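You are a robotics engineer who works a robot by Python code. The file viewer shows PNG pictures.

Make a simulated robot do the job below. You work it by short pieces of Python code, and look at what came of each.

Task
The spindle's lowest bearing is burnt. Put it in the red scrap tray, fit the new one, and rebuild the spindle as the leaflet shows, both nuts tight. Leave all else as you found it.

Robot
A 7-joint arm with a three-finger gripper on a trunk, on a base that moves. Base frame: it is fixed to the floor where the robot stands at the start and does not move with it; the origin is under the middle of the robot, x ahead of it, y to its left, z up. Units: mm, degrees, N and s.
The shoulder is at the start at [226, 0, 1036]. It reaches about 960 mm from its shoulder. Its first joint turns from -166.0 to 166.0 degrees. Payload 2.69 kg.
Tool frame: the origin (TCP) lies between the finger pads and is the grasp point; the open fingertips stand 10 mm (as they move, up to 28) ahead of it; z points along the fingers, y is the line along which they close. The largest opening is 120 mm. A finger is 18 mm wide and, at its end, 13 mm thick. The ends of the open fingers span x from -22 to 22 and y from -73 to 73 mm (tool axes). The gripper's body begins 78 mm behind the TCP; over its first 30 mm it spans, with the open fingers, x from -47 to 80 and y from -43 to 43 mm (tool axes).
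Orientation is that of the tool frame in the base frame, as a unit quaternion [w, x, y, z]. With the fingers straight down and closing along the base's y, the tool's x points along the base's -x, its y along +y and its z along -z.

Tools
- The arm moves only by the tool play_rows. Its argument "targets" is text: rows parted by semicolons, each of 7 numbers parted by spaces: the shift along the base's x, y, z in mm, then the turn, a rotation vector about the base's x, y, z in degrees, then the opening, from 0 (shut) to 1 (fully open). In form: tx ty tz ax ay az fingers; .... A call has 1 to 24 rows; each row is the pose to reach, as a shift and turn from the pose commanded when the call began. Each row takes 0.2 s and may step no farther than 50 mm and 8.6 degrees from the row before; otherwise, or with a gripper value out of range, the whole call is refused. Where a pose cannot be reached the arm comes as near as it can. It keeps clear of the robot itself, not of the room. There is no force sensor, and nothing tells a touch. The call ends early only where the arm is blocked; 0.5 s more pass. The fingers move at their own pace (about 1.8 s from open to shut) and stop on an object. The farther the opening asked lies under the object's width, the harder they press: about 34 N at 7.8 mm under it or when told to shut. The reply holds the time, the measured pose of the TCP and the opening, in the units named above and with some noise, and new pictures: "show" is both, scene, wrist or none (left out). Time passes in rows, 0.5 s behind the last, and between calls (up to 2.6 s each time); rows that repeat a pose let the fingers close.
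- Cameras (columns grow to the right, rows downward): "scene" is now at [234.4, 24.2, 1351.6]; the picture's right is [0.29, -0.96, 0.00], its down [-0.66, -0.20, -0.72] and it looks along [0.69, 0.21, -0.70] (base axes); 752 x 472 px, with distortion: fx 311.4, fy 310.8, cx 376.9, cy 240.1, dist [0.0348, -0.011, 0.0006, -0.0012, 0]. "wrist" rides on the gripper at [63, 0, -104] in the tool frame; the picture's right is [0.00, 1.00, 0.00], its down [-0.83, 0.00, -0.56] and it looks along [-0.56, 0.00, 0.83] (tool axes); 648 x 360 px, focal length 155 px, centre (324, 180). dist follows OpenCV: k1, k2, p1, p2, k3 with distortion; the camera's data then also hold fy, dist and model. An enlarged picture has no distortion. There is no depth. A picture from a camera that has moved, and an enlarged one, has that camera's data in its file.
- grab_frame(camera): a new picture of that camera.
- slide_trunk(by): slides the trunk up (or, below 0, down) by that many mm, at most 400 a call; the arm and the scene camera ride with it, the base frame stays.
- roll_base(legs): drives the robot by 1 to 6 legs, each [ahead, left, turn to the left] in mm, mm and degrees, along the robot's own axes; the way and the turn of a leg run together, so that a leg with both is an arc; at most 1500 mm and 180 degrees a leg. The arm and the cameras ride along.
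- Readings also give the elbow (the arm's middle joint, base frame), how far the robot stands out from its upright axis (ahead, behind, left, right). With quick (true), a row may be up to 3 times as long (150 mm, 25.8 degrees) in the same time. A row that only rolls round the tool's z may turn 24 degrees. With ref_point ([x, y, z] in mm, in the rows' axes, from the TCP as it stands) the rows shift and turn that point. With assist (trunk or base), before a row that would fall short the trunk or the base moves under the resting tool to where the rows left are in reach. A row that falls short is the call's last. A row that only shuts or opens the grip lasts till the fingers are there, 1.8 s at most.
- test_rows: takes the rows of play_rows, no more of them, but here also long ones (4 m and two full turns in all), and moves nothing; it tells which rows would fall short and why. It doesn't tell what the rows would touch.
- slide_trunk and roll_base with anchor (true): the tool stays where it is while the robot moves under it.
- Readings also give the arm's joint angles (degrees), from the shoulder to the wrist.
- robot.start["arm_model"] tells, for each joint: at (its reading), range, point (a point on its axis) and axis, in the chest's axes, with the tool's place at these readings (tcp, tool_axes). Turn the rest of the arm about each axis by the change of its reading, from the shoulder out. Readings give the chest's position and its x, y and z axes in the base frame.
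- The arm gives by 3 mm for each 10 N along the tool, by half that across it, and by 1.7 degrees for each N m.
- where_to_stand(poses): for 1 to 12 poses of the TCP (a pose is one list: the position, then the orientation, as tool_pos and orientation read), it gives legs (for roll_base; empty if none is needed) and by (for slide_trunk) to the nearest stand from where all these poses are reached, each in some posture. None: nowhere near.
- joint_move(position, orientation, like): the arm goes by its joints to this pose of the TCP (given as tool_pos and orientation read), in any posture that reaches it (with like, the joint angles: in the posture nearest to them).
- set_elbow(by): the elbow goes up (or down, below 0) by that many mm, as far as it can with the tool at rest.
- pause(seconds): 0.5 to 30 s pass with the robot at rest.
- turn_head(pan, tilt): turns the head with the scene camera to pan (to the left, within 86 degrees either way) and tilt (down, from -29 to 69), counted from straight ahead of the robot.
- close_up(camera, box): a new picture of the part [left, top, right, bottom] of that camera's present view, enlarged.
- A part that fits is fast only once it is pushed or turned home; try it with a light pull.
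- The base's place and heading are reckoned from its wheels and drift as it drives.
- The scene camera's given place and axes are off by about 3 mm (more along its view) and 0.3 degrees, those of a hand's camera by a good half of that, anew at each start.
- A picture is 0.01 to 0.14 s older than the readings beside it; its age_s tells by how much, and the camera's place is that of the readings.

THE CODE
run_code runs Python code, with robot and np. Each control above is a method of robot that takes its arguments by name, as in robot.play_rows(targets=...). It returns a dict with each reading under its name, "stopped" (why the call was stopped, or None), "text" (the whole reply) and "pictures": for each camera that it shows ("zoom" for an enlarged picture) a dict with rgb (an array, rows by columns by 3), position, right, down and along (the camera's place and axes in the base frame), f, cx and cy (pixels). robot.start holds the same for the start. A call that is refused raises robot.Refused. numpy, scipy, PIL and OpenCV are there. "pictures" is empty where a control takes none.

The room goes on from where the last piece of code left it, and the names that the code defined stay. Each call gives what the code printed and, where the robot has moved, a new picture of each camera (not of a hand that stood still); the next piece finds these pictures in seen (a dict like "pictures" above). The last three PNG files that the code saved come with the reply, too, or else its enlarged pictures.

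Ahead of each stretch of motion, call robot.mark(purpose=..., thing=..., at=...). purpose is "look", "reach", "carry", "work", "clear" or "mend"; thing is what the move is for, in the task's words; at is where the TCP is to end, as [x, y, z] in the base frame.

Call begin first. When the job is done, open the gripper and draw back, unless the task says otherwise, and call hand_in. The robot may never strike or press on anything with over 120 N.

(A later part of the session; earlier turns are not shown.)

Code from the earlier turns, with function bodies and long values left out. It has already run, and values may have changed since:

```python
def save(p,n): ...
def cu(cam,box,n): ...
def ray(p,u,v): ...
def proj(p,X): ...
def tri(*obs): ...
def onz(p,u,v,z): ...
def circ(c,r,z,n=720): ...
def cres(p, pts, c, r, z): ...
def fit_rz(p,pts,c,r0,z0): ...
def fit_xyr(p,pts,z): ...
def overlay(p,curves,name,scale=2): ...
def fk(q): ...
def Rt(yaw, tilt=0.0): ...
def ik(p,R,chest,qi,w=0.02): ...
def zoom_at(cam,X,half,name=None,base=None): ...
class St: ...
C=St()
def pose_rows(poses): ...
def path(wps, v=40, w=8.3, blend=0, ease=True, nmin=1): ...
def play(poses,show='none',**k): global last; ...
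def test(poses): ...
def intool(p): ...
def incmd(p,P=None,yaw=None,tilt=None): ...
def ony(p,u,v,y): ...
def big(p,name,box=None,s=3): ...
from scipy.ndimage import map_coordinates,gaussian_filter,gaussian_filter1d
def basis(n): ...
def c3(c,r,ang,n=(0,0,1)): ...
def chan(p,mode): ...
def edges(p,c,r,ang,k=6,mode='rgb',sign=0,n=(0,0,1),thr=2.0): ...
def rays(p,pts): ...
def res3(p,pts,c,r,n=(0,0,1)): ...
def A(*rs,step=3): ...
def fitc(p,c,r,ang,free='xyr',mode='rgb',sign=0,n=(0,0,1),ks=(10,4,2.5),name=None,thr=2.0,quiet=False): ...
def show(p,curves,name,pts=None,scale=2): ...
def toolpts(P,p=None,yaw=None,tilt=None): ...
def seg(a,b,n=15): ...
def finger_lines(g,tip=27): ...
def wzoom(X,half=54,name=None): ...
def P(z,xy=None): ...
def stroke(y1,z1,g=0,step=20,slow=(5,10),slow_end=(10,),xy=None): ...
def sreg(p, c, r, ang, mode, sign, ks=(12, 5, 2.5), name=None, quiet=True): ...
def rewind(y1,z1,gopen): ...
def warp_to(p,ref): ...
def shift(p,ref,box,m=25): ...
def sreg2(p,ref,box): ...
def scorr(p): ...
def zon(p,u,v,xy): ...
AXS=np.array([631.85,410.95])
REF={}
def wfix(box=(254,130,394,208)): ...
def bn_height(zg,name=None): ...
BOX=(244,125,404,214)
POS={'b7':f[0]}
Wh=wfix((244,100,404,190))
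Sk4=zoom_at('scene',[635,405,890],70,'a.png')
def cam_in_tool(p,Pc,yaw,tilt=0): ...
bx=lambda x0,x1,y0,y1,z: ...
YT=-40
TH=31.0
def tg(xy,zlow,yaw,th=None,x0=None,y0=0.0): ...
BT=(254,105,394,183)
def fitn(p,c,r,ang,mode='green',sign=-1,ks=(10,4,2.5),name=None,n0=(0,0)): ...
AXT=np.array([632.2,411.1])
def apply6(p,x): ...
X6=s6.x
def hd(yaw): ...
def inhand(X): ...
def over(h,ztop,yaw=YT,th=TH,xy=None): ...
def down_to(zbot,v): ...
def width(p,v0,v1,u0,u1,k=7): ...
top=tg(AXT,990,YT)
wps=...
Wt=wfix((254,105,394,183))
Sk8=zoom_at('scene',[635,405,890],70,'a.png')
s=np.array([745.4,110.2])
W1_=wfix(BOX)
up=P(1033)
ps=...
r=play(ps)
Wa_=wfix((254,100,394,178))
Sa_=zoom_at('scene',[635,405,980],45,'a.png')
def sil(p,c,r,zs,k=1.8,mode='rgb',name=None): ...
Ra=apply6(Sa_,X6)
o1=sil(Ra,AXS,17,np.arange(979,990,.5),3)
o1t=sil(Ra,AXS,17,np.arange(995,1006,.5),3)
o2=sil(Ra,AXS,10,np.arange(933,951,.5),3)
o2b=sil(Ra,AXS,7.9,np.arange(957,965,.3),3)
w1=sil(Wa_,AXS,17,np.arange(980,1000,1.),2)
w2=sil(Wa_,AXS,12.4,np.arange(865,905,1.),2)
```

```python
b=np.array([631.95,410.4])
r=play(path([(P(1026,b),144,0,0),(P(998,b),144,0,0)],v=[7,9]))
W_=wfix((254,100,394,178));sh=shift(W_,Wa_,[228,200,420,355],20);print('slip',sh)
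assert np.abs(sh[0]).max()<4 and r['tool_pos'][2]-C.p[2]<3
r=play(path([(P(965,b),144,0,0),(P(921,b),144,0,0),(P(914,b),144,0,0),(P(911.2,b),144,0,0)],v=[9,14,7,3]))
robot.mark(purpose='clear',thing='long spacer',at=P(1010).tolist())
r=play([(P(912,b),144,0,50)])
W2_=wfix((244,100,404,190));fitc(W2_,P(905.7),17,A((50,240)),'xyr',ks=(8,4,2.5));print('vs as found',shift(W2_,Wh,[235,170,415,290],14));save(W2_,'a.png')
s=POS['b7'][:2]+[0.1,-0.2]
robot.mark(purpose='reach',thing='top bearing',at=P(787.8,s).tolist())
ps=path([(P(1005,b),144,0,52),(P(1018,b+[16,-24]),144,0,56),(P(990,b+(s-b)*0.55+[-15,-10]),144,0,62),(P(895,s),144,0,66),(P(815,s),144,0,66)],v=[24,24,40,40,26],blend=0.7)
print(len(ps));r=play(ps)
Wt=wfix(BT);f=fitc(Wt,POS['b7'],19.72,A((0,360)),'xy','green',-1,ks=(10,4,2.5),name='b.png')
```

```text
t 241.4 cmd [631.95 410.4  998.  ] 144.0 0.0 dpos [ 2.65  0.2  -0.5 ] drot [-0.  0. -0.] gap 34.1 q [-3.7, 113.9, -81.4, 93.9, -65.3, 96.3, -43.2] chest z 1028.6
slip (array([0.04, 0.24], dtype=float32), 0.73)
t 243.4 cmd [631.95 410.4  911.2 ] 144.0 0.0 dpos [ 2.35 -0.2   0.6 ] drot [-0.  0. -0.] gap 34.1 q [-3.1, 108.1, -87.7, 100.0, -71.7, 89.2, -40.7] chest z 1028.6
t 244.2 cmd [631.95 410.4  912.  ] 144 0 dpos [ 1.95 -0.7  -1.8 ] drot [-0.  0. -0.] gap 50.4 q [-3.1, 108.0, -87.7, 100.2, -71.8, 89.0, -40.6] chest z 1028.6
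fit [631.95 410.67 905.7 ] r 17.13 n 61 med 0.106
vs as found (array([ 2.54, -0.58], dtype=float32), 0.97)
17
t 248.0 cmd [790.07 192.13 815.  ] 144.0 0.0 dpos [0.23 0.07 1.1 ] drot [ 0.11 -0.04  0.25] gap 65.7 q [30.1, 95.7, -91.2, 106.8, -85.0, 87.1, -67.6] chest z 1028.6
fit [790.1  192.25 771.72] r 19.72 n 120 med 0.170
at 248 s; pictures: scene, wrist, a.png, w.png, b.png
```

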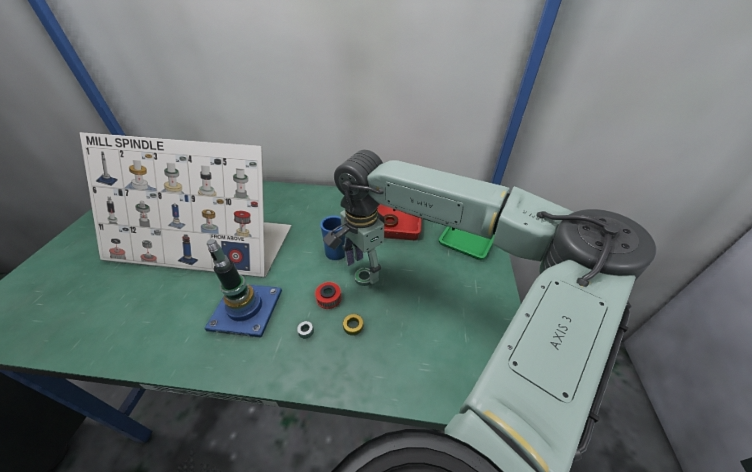

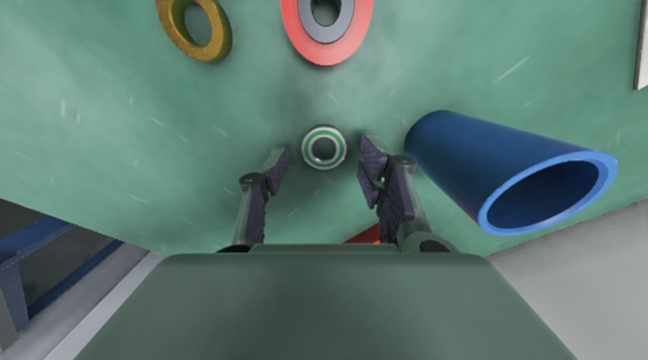

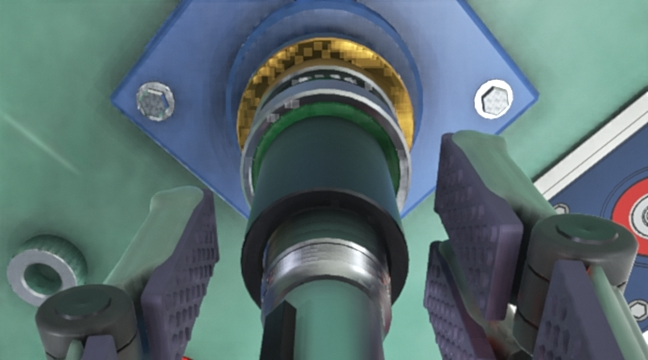

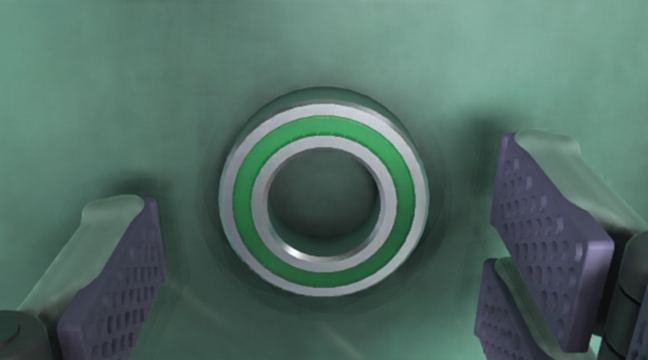

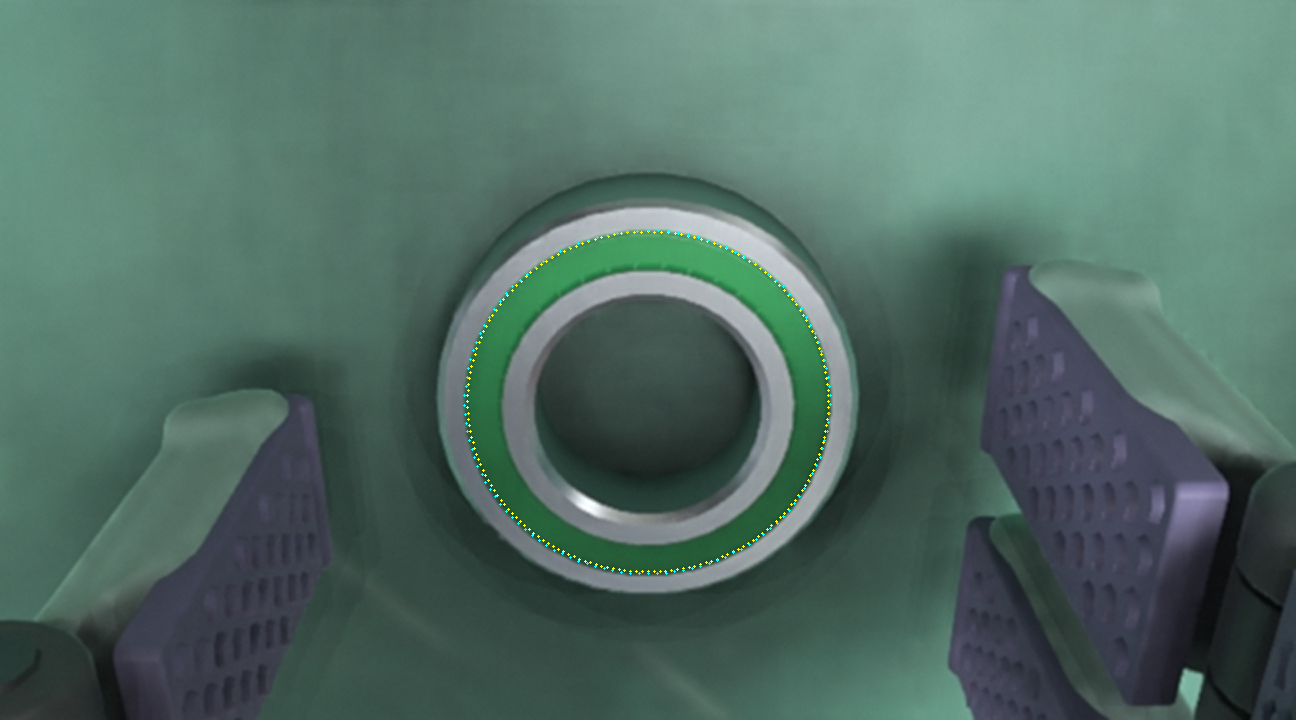

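```python
r=play([(P(z,s),144,0,g) for z,g in[(806,63),(796,59),(790,55),(788.2,51),(788.2,0)]])
W1_=wfix(BOX);xn=fitc(W1_,POS['b7'],19.72,A((0,360)),'xyz','green',-1,ks=(10,4,2.5))[0];hn=inhand(xn);print(hn)
assert 45<r['finger_gap']<47.5
robot.mark(purpose='carry',thing='top bearing',at=P(934.3).tolist())
up=np.r_[631.7,411.0,987.5]-Rt(144,0)@hn;print(up)
ps=path([(P(900,s),144,0,0),(P(1012,s+(AXS-s)*0.55+[-15,-10]),144,0,0),(up+[18,-28,16],144,0,0),(up+[0,0,10],144,0,0),(up,144,0,0)],v=[30,40,38,18,8],blend=0.8)
print(len(ps));r=play(ps)
Wa_=wfix((254,110,394,188))
fitc(Wa_,P(987.5),19.72,A((0,360)),'xyz','green',-1,ks=(10,4,2.5))
big(Wa_,'b.png',s=2)
Sa_=zoom_at('scene',[635,405,970],45,'a.png');Ra=apply6(Sa_,X6)
print('scene bearing');o1=sil(Ra,AXS,22.9,np.arange(978,985,.3),2.5)
print('scene shaft');o2=sil(Ra,AXS,10,np.arange(933,951,.5),2.5)
show(Ra,[],'a.png',np.vstack([o1[2],o2[2]]))
```

```text
t 249.9 cmd [790.07 192.13 788.2 ] 144 0 dpos [ 1.93 -0.33 -0.7 ] drot [ 0.22 -0.07  0.25] gap 44.9 q [29.9, 93.9, -93.6, 106.9, -87.3, 85.2, -67.4] chest z 1028.6
fit [789.78 192.45 771.48] r 19.72 n 120 med 0.048
[ 0.43  0.1  16.72]
Traceback (most recent call last):
  File "code78", line 4, in <module>
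    assert 45<r['finger_gap']<47.5
           ^^^^^^^^^^^^^^^^^^^^^^^
AssertionError
at 250 s; pictures: scene, wrist, w.png
```

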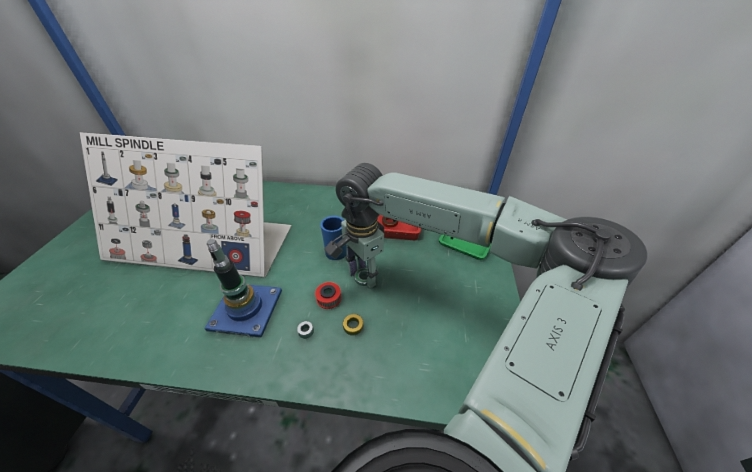

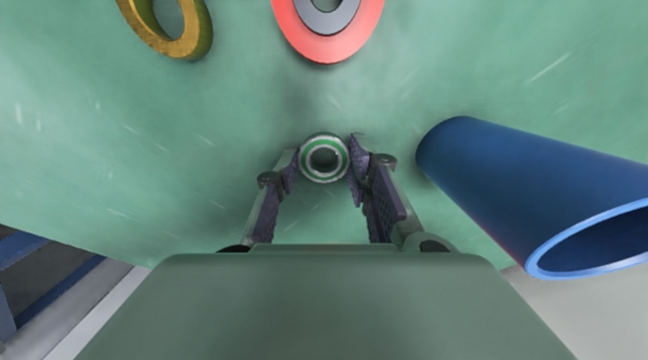

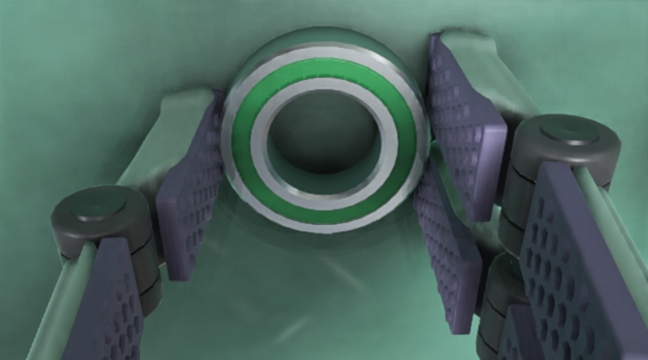

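```python
robot.mark(purpose='carry',thing='top bearing',at=P(934.3).tolist())
up=np.r_[631.7,411.0,987.5]-Rt(144,0)@hn;print(up)
ps=path([(P(900,s),144,0,0),(P(1012,s+(AXS-s)*0.55+[-15,-10]),144,0,0),(up+[18,-28,16],144,0,0),(up+[0,0,10],144,0,0),(up,144,0,0)],v=[30,40,38,18,8],blend=0.8)
print(len(ps));r=play(ps)
Wa_=wfix((254,110,394,188))
fitc(Wa_,P(987.5),19.72,A((0,360)),'xyz','green',-1,ks=(10,4,2.5))
big(Wa_,'b.png',s=2)
Sa_=zoom_at('scene',[635,405,970],45,'a.png');Ra=apply6(Sa_,X6)
print('scene bearing');o1=sil(Ra,AXS,22.9,np.arange(978,985,.3),2.5)
print('scene shaft');o2=sil(Ra,AXS,10,np.arange(933,951,.5),2.5)
show(Ra,[],'a.png',np.vstack([o1[2],o2[2]]))
```

```text
[ 631.99  410.67 1004.22]
15
t 253.3 cmd [ 631.99  410.67 1004.22] 144.0 0.0 dpos [ 0.61  0.93 -1.42] drot [0.25 0.04 0.25] gap 44.9 q [-3.7, 114.3, -81.0, 93.7, -65.0, 96.5, -43.3] chest z 1028.6
fit [631.63 411.07 987.74] r 19.72 n 120 med 0.041
scene bearing
  off 0.53 along [ 0.81 -0.59] r 22.67 spread 1.14 0.00
scene shaft
  off -0.07 along [ 0.81 -0.59] r 9.69 spread 0.06 0.00
at 253 s; pictures: scene, wrist, w.png, b.png, a.png
```

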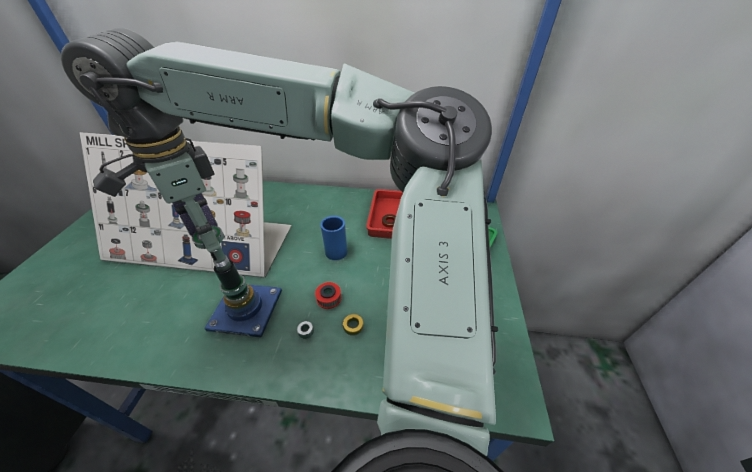

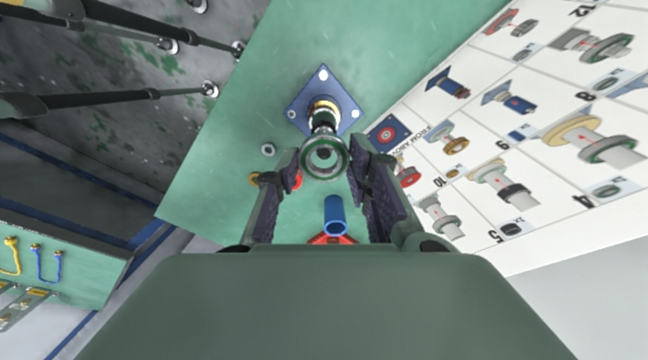

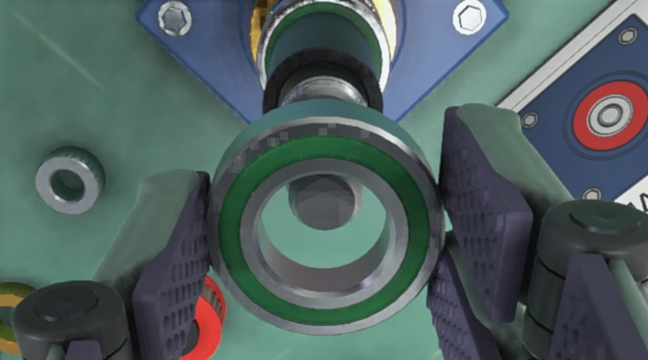

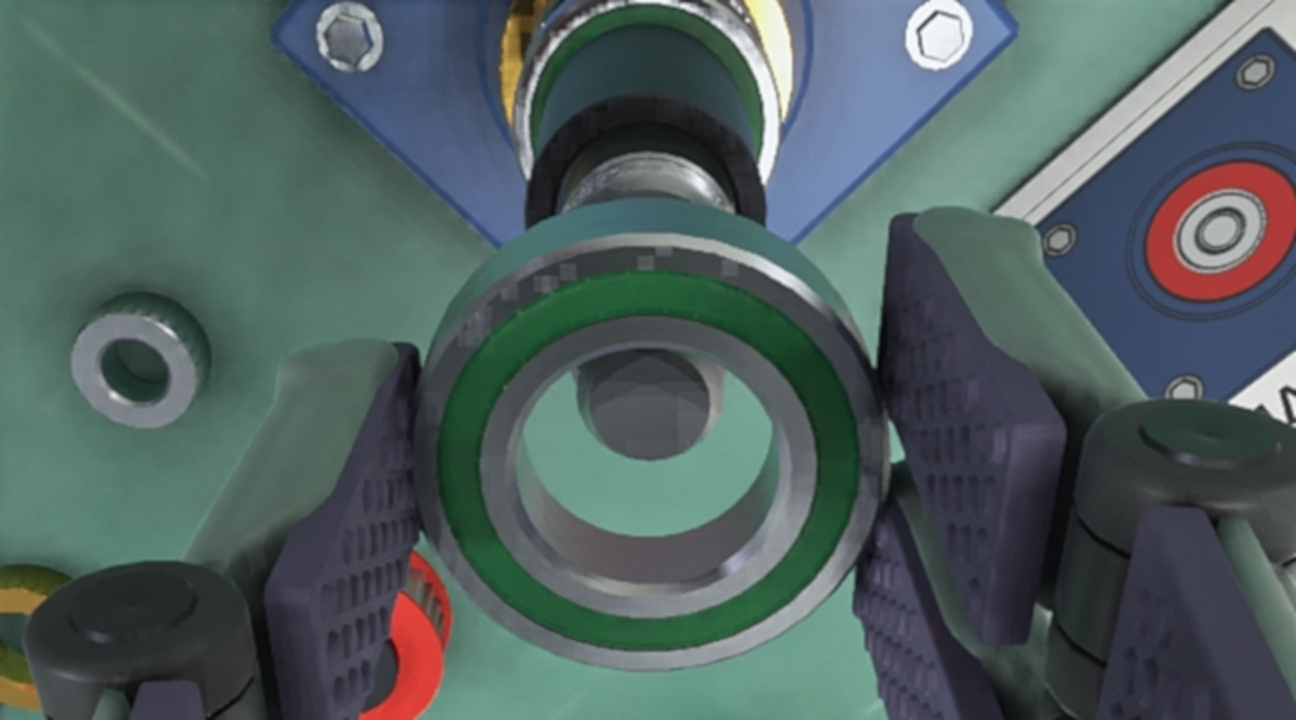

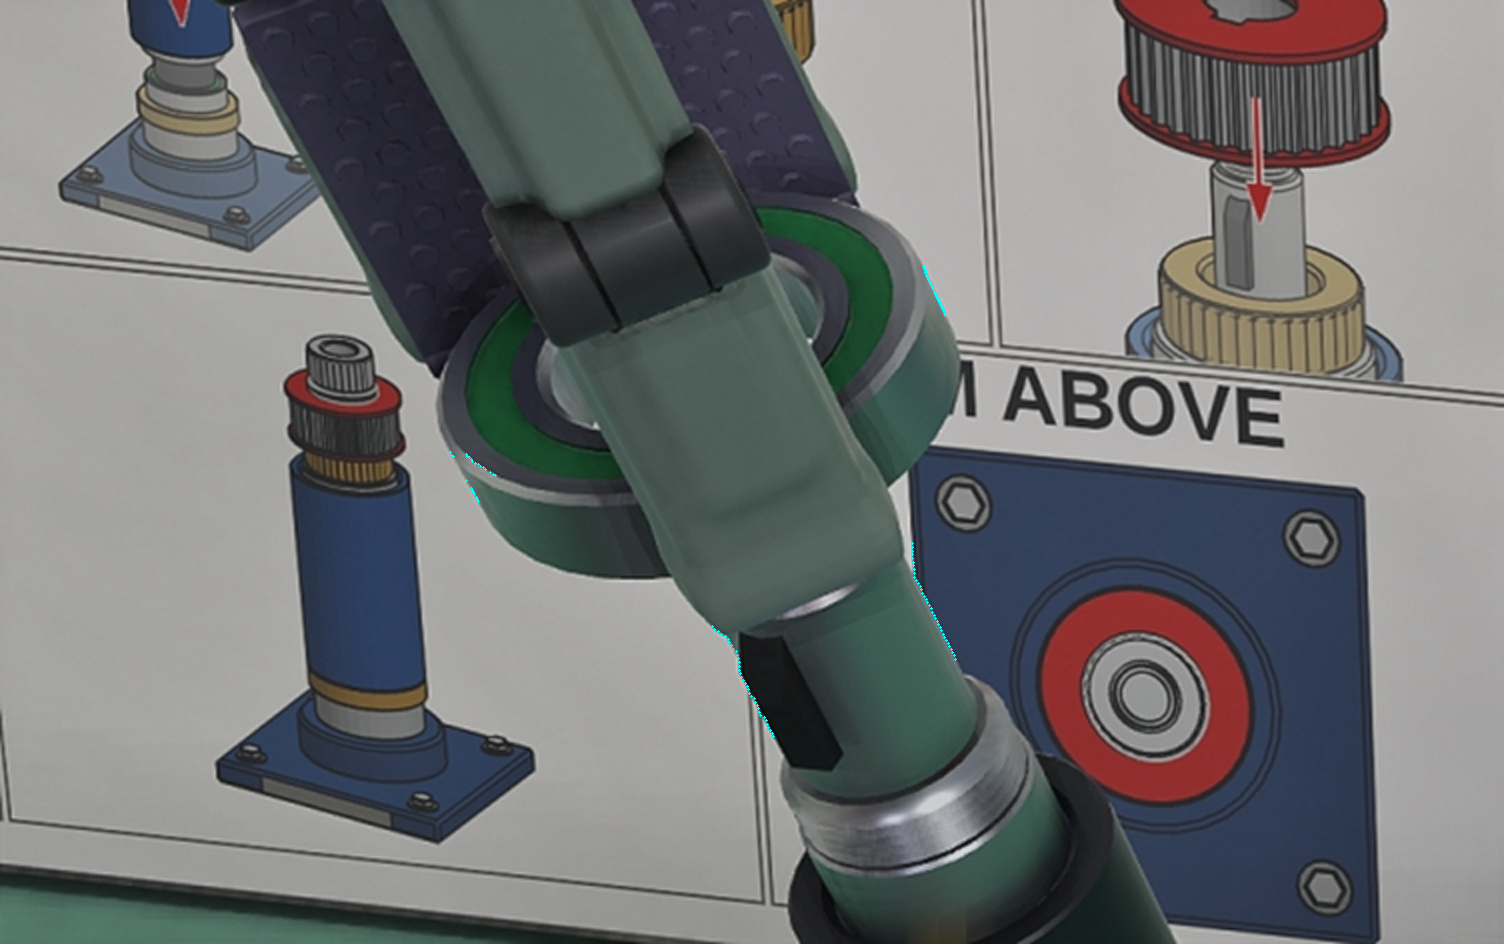

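```python
b=C.p[:2].copy()
r=play(path([(P(968,b),144,0,0)],v=9))
W_=wfix(BOX);x=fitc(W_,P(951.5),19.72,A((15,275)),'xyz','green',-1,ks=(10,4,2.5))[0];print(inhand(x));fitc(W_,P(969),6.38,A((0,360)),'xy',ks=(8,3))
assert abs(inhand(x)[2]-16.5)<1.3 and r['tool_pos'][2]-C.p[2]<3
r=play(path([(P(943,b),144,0,0),(P(936.5,b),144,0,0),(P(933.7,b),144,0,0)],v=[8,6,3]))
robot.mark(purpose='clear',thing='top bearing',at=P(1010).tolist())
r=play([(P(934.3,b),144,0,62)])
W2_=wfix(BOX);fitc(W2_,P(917.9),19.72,A((15,275)),'xyz','green',-1,ks=(10,4,2.5));fitc(W2_,P(969),6.38,A((0,360)),'xyz',ks=(8,3));save(W2_,'a.png')
s=np.array([851.0,290.3])
robot.mark(purpose='reach',thing='blue housing',at=P(856.3,s).tolist())
ps=path([(P(1005,b),144,0,62),(P(1018,b+[25,-14]),144,0,66),(P(1000,b+(s-b)*0.6),144,0,74),(P(945,s),144,0,78),(P(900,s),144,0,78)],v=[22,24,40,36,22],blend=0.7)
print(len(ps));r=play(ps)
Wt=wfix(BT);f=fitc(Wt,P(859.5,s),27.96,A((0,360)),'xy',ks=(10,4,2.5),name='b.png')
Sk9=zoom_at('scene',[635,405,870],75,'c.png')
```

```text
t 255.0 cmd [631.99 410.67 968.  ] 144.0 0.0 dpos [ 1.91 -0.57  0.7 ] drot [0.25 0.04 0.25] gap 44.9 q [-3.2, 111.9, -83.3, 96.7, -67.5, 93.5, -42.3] chest z 1028.6
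fit [631.64 411.06 951.48] r 19.72 n 87 med 0.002
[ 0.51  0.1  16.52]
fit [631.52 411.48 969.  ] r 6.38 n 108 med 0.031
t 256.7 cmd [631.99 410.67 933.7 ] 144.0 0.0 dpos [0.91 1.03 0.8 ] drot [ 0.22 -0.07  0.25] gap 44.9 q [-3.0, 109.6, -85.9, 99.0, -70.1, 90.7, -41.2] chest z 1028.7
t 257.5 cmd [631.99 410.67 934.3 ] 144 0 dpos [ 1.11  1.03 -0.2 ] drot [ 0.22 -0.07  0.25] gap 61.8 q [-3.0, 109.6, -85.9, 99.0, -70.1, 90.7, -41.2] chest z 1028.6
fit [631.48 411.08 918.04] r 19.72 n 87 med 0.003
fit [632.27 411.01 967.84] r 6.38 n 115 med 0.018
14
t 260.8 cmd [851.  290.3 900. ] 144.0 0.0 dpos [2.7 0.1 0.1] drot [-0.04  0.25 -0.  ] gap 77.0 q [11.1, 102.2, -88.3, 80.4, -78.1, 93.8, -74.2] chest z 1028.6
fit [851.15 289.32 859.5 ] r 27.96 n 111 med 0.104
at 261 s; pictures: scene, wrist, w.png, b.png, c.png
```

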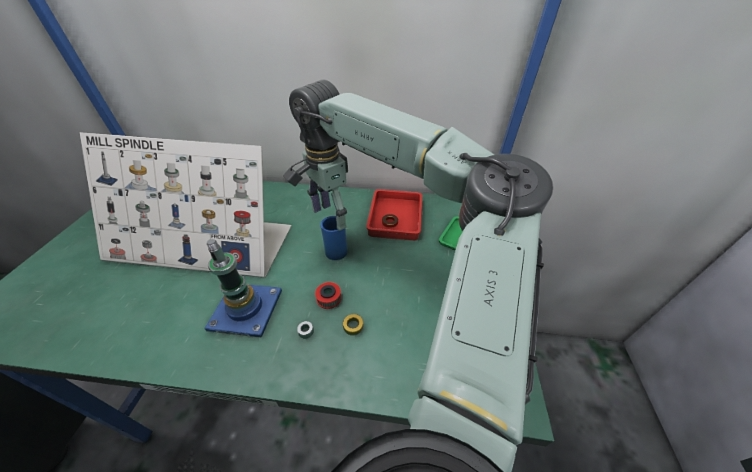

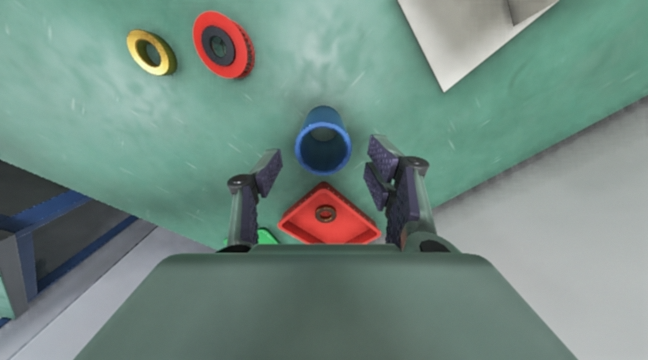

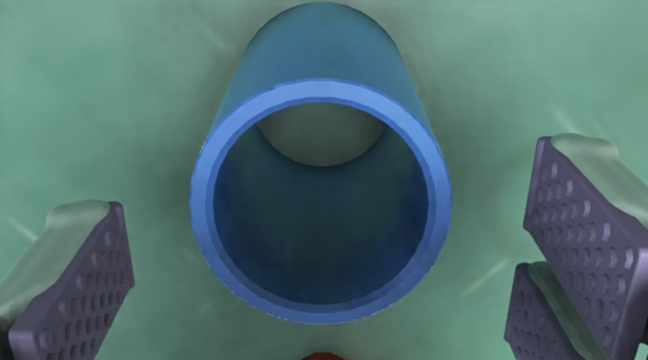

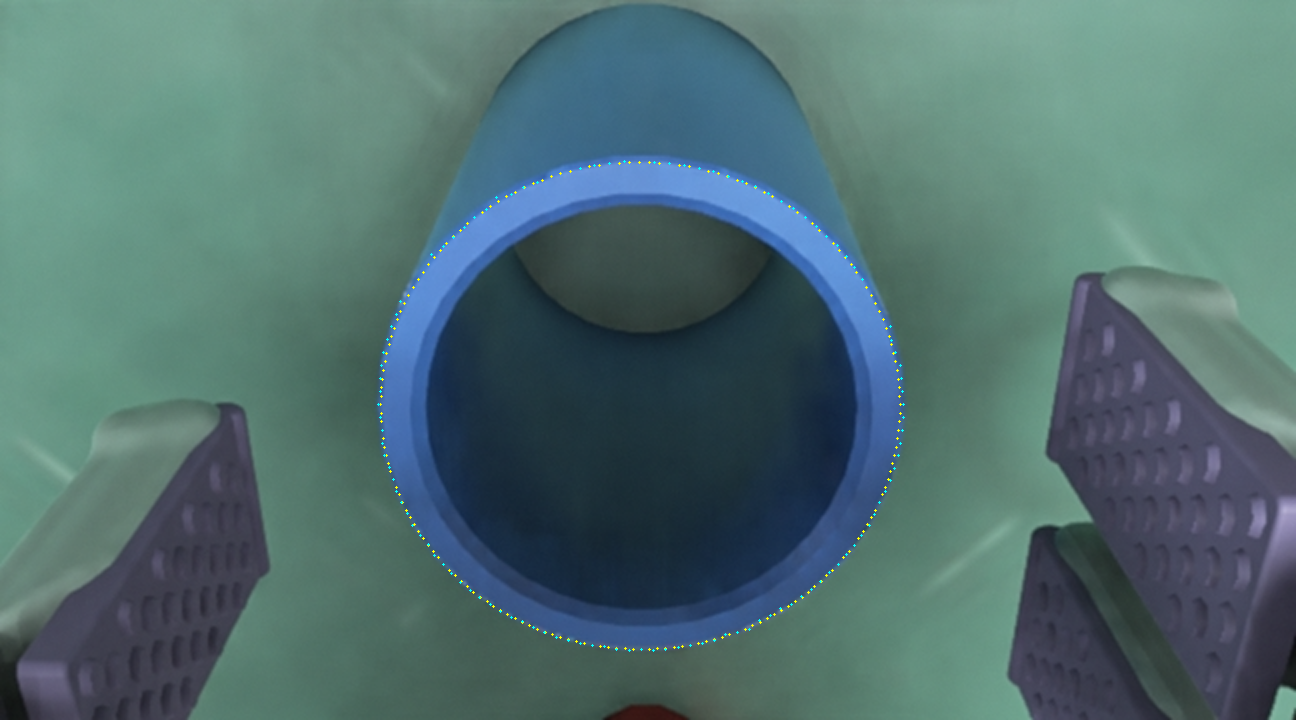

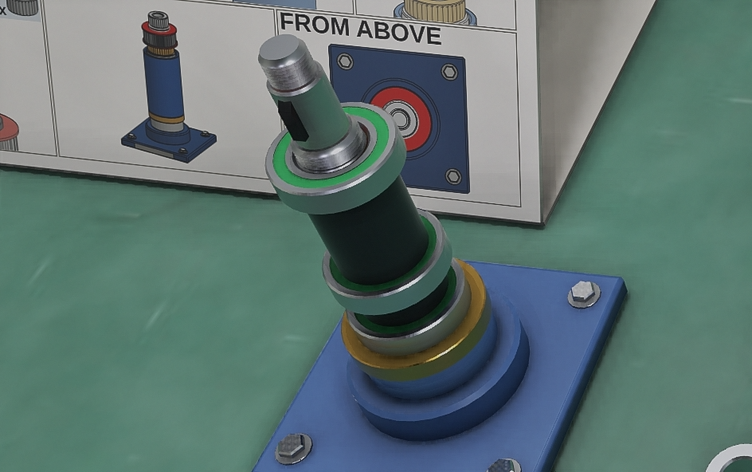

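```python
s=np.array([851.0,289.6])
r=play([(P(z,s),144,0,g) for z,g in[(890,76),(876,72),(864,68),(857.5,64),(856.3,61),(856.3,0)]])
W1_=wfix(BOX);print('vs held before',shift(W1_,REF['housing_up'],[178,50,470,310],16))
assert 54<r['finger_gap']<58
robot.mark(purpose='carry',thing='blue housing',at=P(911.5).tolist())
b=np.array([631.8,410.8])
ps=path([(P(960,s),144,0,0),(P(1085,s+(b-s)*0.55),144,0,0),(P(1092,b+[26,-14]),144,0,0),(P(1084,b),144,0,0),(P(1070,b),144,0,0),(P(1023,b),144,0,0)],v=[30,38,34,14,10,14],blend=0.7)
print(len(ps));r=play(ps)
Wa_=wfix((244,90,404,179));big(Wa_,'b.png',s=2)
Sa_=zoom_at('scene',[635,405,935],70,'a.png');Ra=apply6(Sa_,X6)
print('scene housing low');o1=sil(Ra,AXS,28.3,np.arange(929,945,.5),3,'blue')
print('scene housing high');o1t=sil(Ra,AXS,28.3,np.arange(965,990,.5),3,'blue')
print('scene long spacer');o2=sil(Ra,AXS,17,np.arange(868,890,.5),2.5)
print('scene b7');o3=sil(Ra,AXS,23.2,np.arange(907,912,.3),2)
show(Ra,[],'a.png',np.vstack([o1[2],o1t[2],o2[2],o3[2]]))
```

```text
t 263.1 cmd [851.  289.6 856.3] 144 0 dpos [ 2.1  0.3 -0.2] drot [-0.07 -0.22  0.11] gap 56.1 q [11.7, 99.1, -91.0, 82.6, -81.0, 90.1, -73.3] chest z 1028.6
vs held before (array([ 0.28, -4.53], dtype=float32), 0.65)
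19
t 267.5 cmd [ 631.8  410.8 1023. ] 144.0 0.0 dpos [ 1.5  0.4 -0.3] drot [-0.04 -0.11  0.11] gap 56.1 q [-4.7, 113.4, -78.1, 91.7, -65.8, 100.3, -43.0] chest z 1030.4
scene housing low
  off -0.18 along [ 0.81 -0.59] r 28.52 spread 0.04 0.32
scene housing high
  off -0.08 along [ 0.81 -0.59] r 28.66 spread 0.12 0.04
scene long spacer
  off 0.08 along [ 0.81 -0.59] r 17.26 spread 0.04 0.08
scene b7
  off 0.54 along [ 0.81 -0.59] r 23.34 spread 0.16 0.16
at 267 s; pictures: scene, wrist, w.png, b.png, a.png
```

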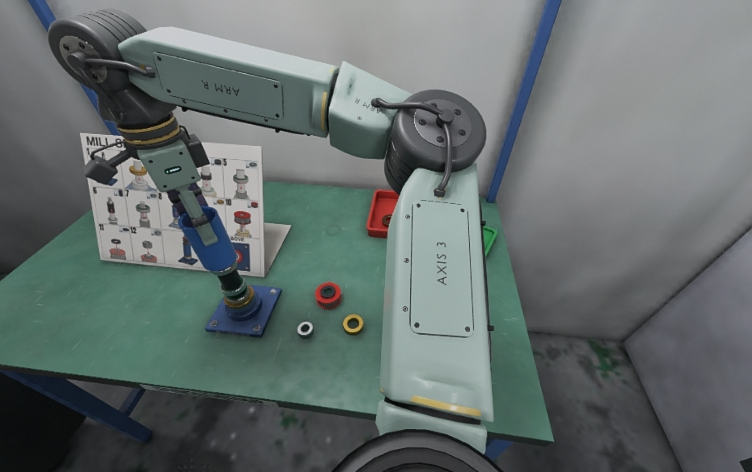

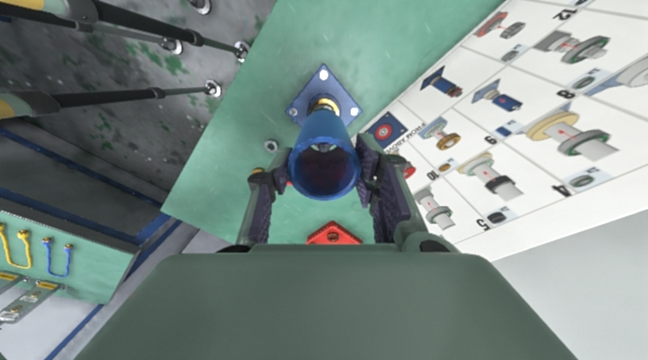

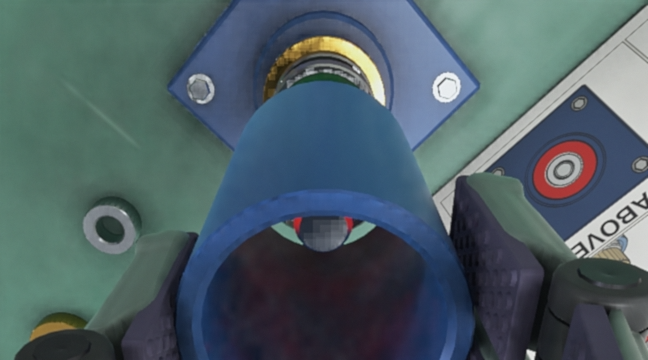

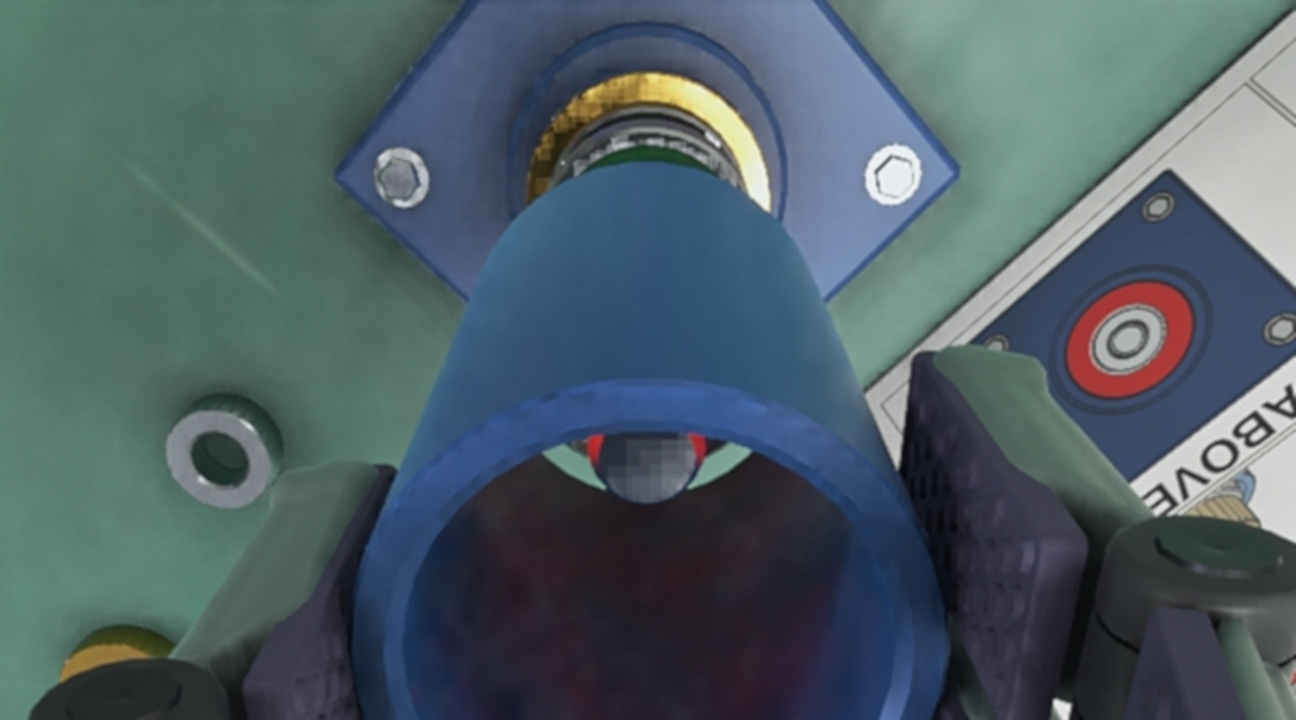

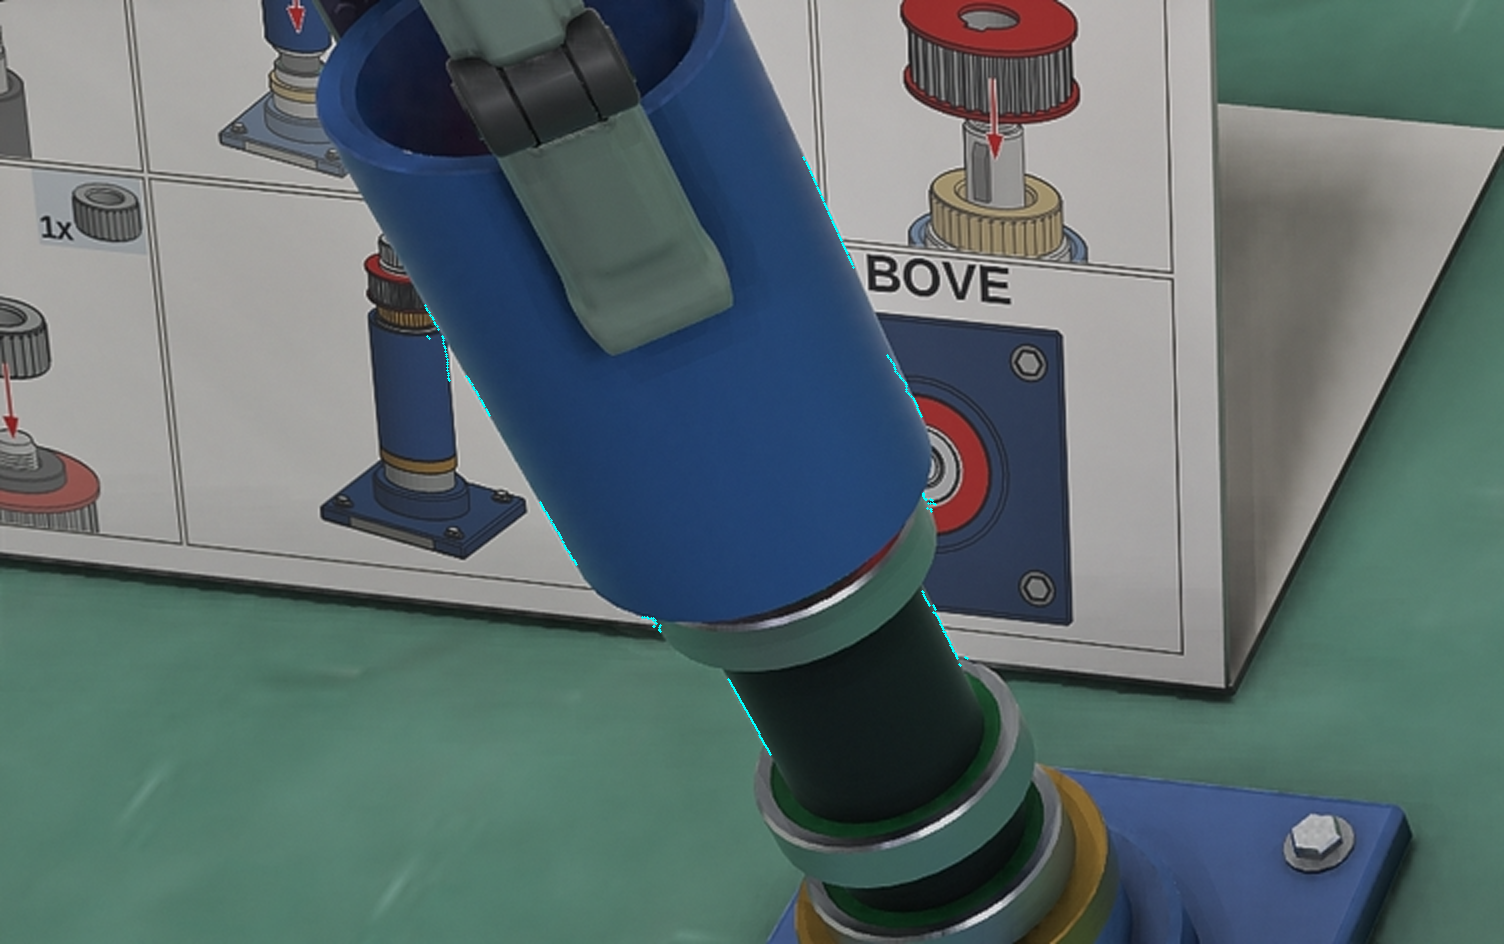

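```python
b=np.array([631.95,410.55])
def chk():
    W_=wfix(BOX);f=fitc(W_,P(C.p[2]+3.2,b),27.96,A((90,200),(-80,30)),'xyz',ks=(8,4,2.5))[0];print(inhand(f),last['tool_pos'][2]-C.p[2]);return W_,inhand(f)
W_,h0=chk()
r=play(path([(P(1005,b),144,0,0)],v=6));W_,h=chk();assert abs(h[2]-h0[2])<1.5 and r['tool_pos'][2]-C.p[2]<3
r=play(path([(P(960,b),144,0,0),(P(943,b),144,0,0)],v=[13,7]));W_,h=chk();assert abs(h[2]-h0[2])<1.5 and r['tool_pos'][2]-C.p[2]<3
r=play(path([(P(915,b),144,0,0),(P(911,b),144,0,0)],v=[7,3]));W_,h=chk()
robot.mark(purpose='clear',thing='blue housing',at=P(1010).tolist())
r=play([(P(911.7,b),144,0,72)])
W2_=wfix(BOX);fitc(W2_,P(917.9),19.72,A((15,275)),'xyz','green',-1,ks=(10,4,2.5));fitc(W2_,P(915),28.0,A((15,275)),'xyz',ks=(6,4,2.5),name='b.png')
Sx=zoom_at('scene',[635,405,830],55,'a.png')
```

```text
fit [ 631.41  411.31 1025.9 ] r 27.96 n 63 med 0.024
[ 0.62  0.18 -2.9 ] -0.2999999999999545
t 268.8 cmd [ 631.95  410.55 1005.  ] 144.0 0.0 dpos [2.35 0.95 0.1 ] drot [-0.    0.    0.11] gap 56.1 q [-4.3, 112.2, -79.1, 93.3, -66.9, 98.9, -42.5] chest z 1030.4
fit [ 631.57  411.06 1007.9 ] r 27.96 n 63 med 0.022
[ 0.61  0.18 -2.9 ] 0.10000000000002274
t 270.5 cmd [631.95 410.55 943.  ] 144.0 0.0 dpos [1.95 1.35 1.1 ] drot [-0.04 -0.11  0.11] gap 56.1 q [-3.4, 108.0, -83.4, 98.3, -71.2, 93.7, -40.7] chest z 1030.4
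fit [631.58 411.08 945.88] r 27.96 n 68 med 0.025
[ 0.61  0.21 -2.88] 1.1000000000000227
t 272.1 cmd [631.95 410.55 911.  ] 144.0 0.0 dpos [1.55 0.65 0.9 ] drot [-0.04 -0.11  0.11] gap 56.1 q [-3.3, 105.8, -85.9, 100.1, -73.7, 91.2, -39.9] chest z 1030.6
fit [631.57 411.08 913.91] r 27.96 n 62 med 0.045
[ 0.62  0.21 -2.91] 0.8999999999999773
t 272.9 cmd [631.95 410.55 911.7 ] 144 0 dpos [ 1.45  1.35 -0.9 ] drot [ 0.07 -0.14  0.11] gap 71.6 q [-3.3, 105.8, -86.0, 100.2, -73.8, 91.1, -39.9] chest z 1030.5
fit [631.99 410.81 917.48] r 19.72 n 87 med 0.040
fit [631.35 410.95 915.54] r 28.00 n 85 med 0.038
at 273 s; pictures: scene, wrist, w.png, b.png, a.png
```

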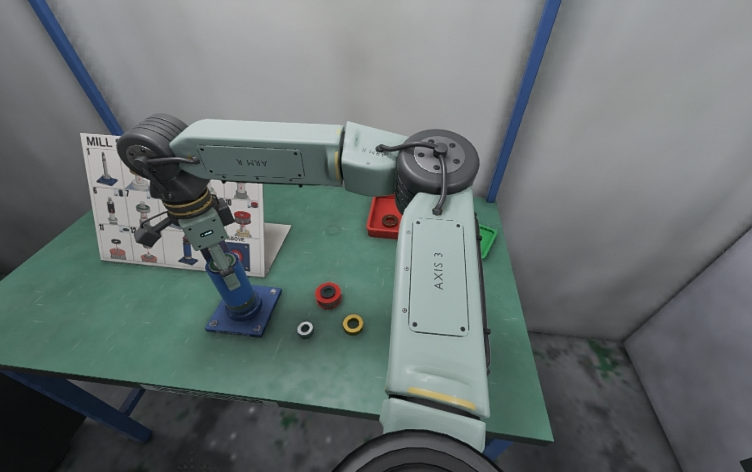

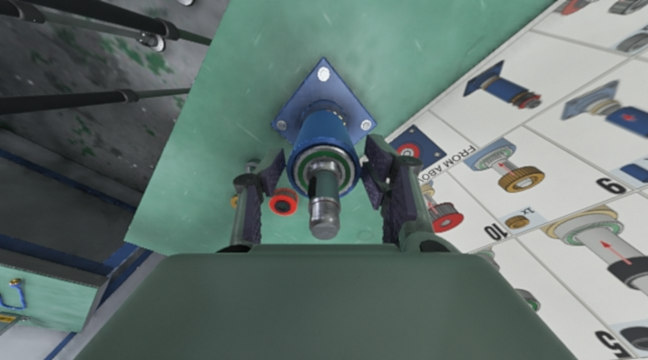

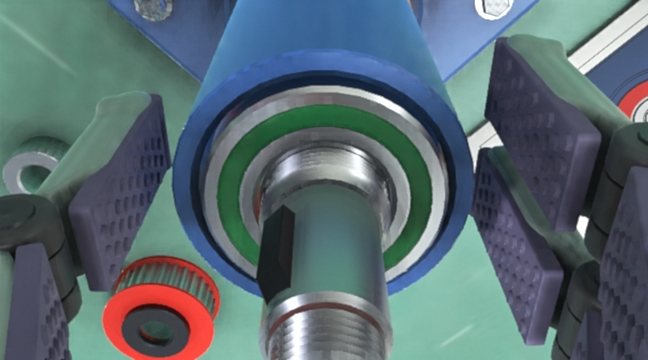

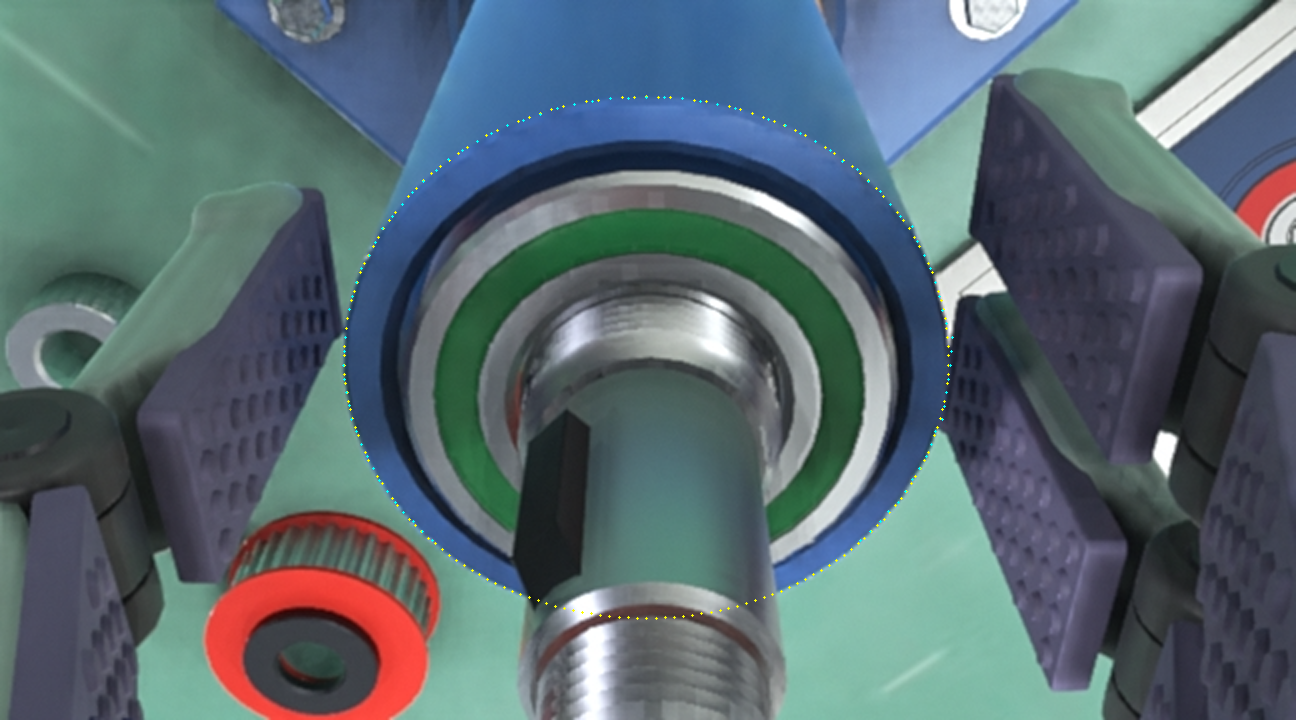

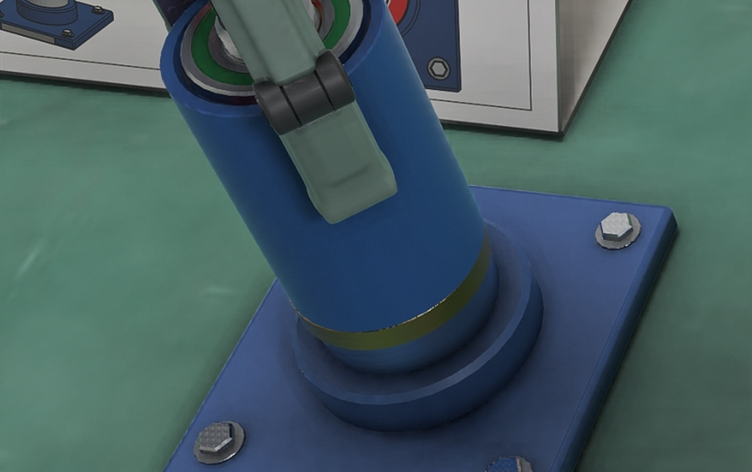

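```python
s=np.array([662.2,172.2])
robot.mark(purpose='reach',thing='brass nut',at=P(789.4,s).tolist())
ps=path([(P(1005,b),144,0,70),(P(1018,b+[4,-30]),144,0,66),(P(990,b+(s-b)*0.6),144,0,62),(P(895,s),144,0,62),(P(818,s),144,0,62)],v=[24,24,40,40,26],blend=0.7)
print(len(ps));r=play(ps)
Wt=wfix(BT);f=fitc(Wt,P(773.6,s),20.2,A((0,360)),'xy',ks=(10,4,2.5),name='b.png')
assert np.linalg.norm(f[0][:2]-s)<2.5
s=(s+f[0][:2])/2
r=play([(P(z,s),144,0,g) for z,g in[(809,59),(799,55),(792,50),(789.6,46),(789.6,0)]])
W1_=wfix();f=fitc(W1_,P(773.6,s),20.2,A((85,205),(275,375)),'xyz',ks=(8,4,2.5),name='b.png');hn=inhand(f[0]);print(hn)
```

```text
16
t 276.6 cmd [662.2 172.2 818. ] 144.0 0.0 dpos [ 2.  -0.1  0.4] drot [ 0.11 -0.04  0.11] gap 62.7 q [37.2, 94.2, -87.9, 131.0, -85.5, 88.7, -50.3] chest z 1030.5
fit [661.26 173.31 773.6 ] r 20.20 n 113 med 0.048
t 278.4 cmd [661.73 172.76 789.6 ] 144 0 dpos [ 1.27 -1.26  0.6 ] drot [ 0.11 -0.04  0.11] gap 41.1 q [36.8, 92.5, -92.0, 131.1, -89.3, 86.8, -49.9] chest z 1030.5
fit [662.09 173.29 772.4 ] r 20.20 n 65 med 0.049
[ 0.02  0.64 17.2 ]
at 278 s; pictures: scene, wrist, w.png, b.png
```

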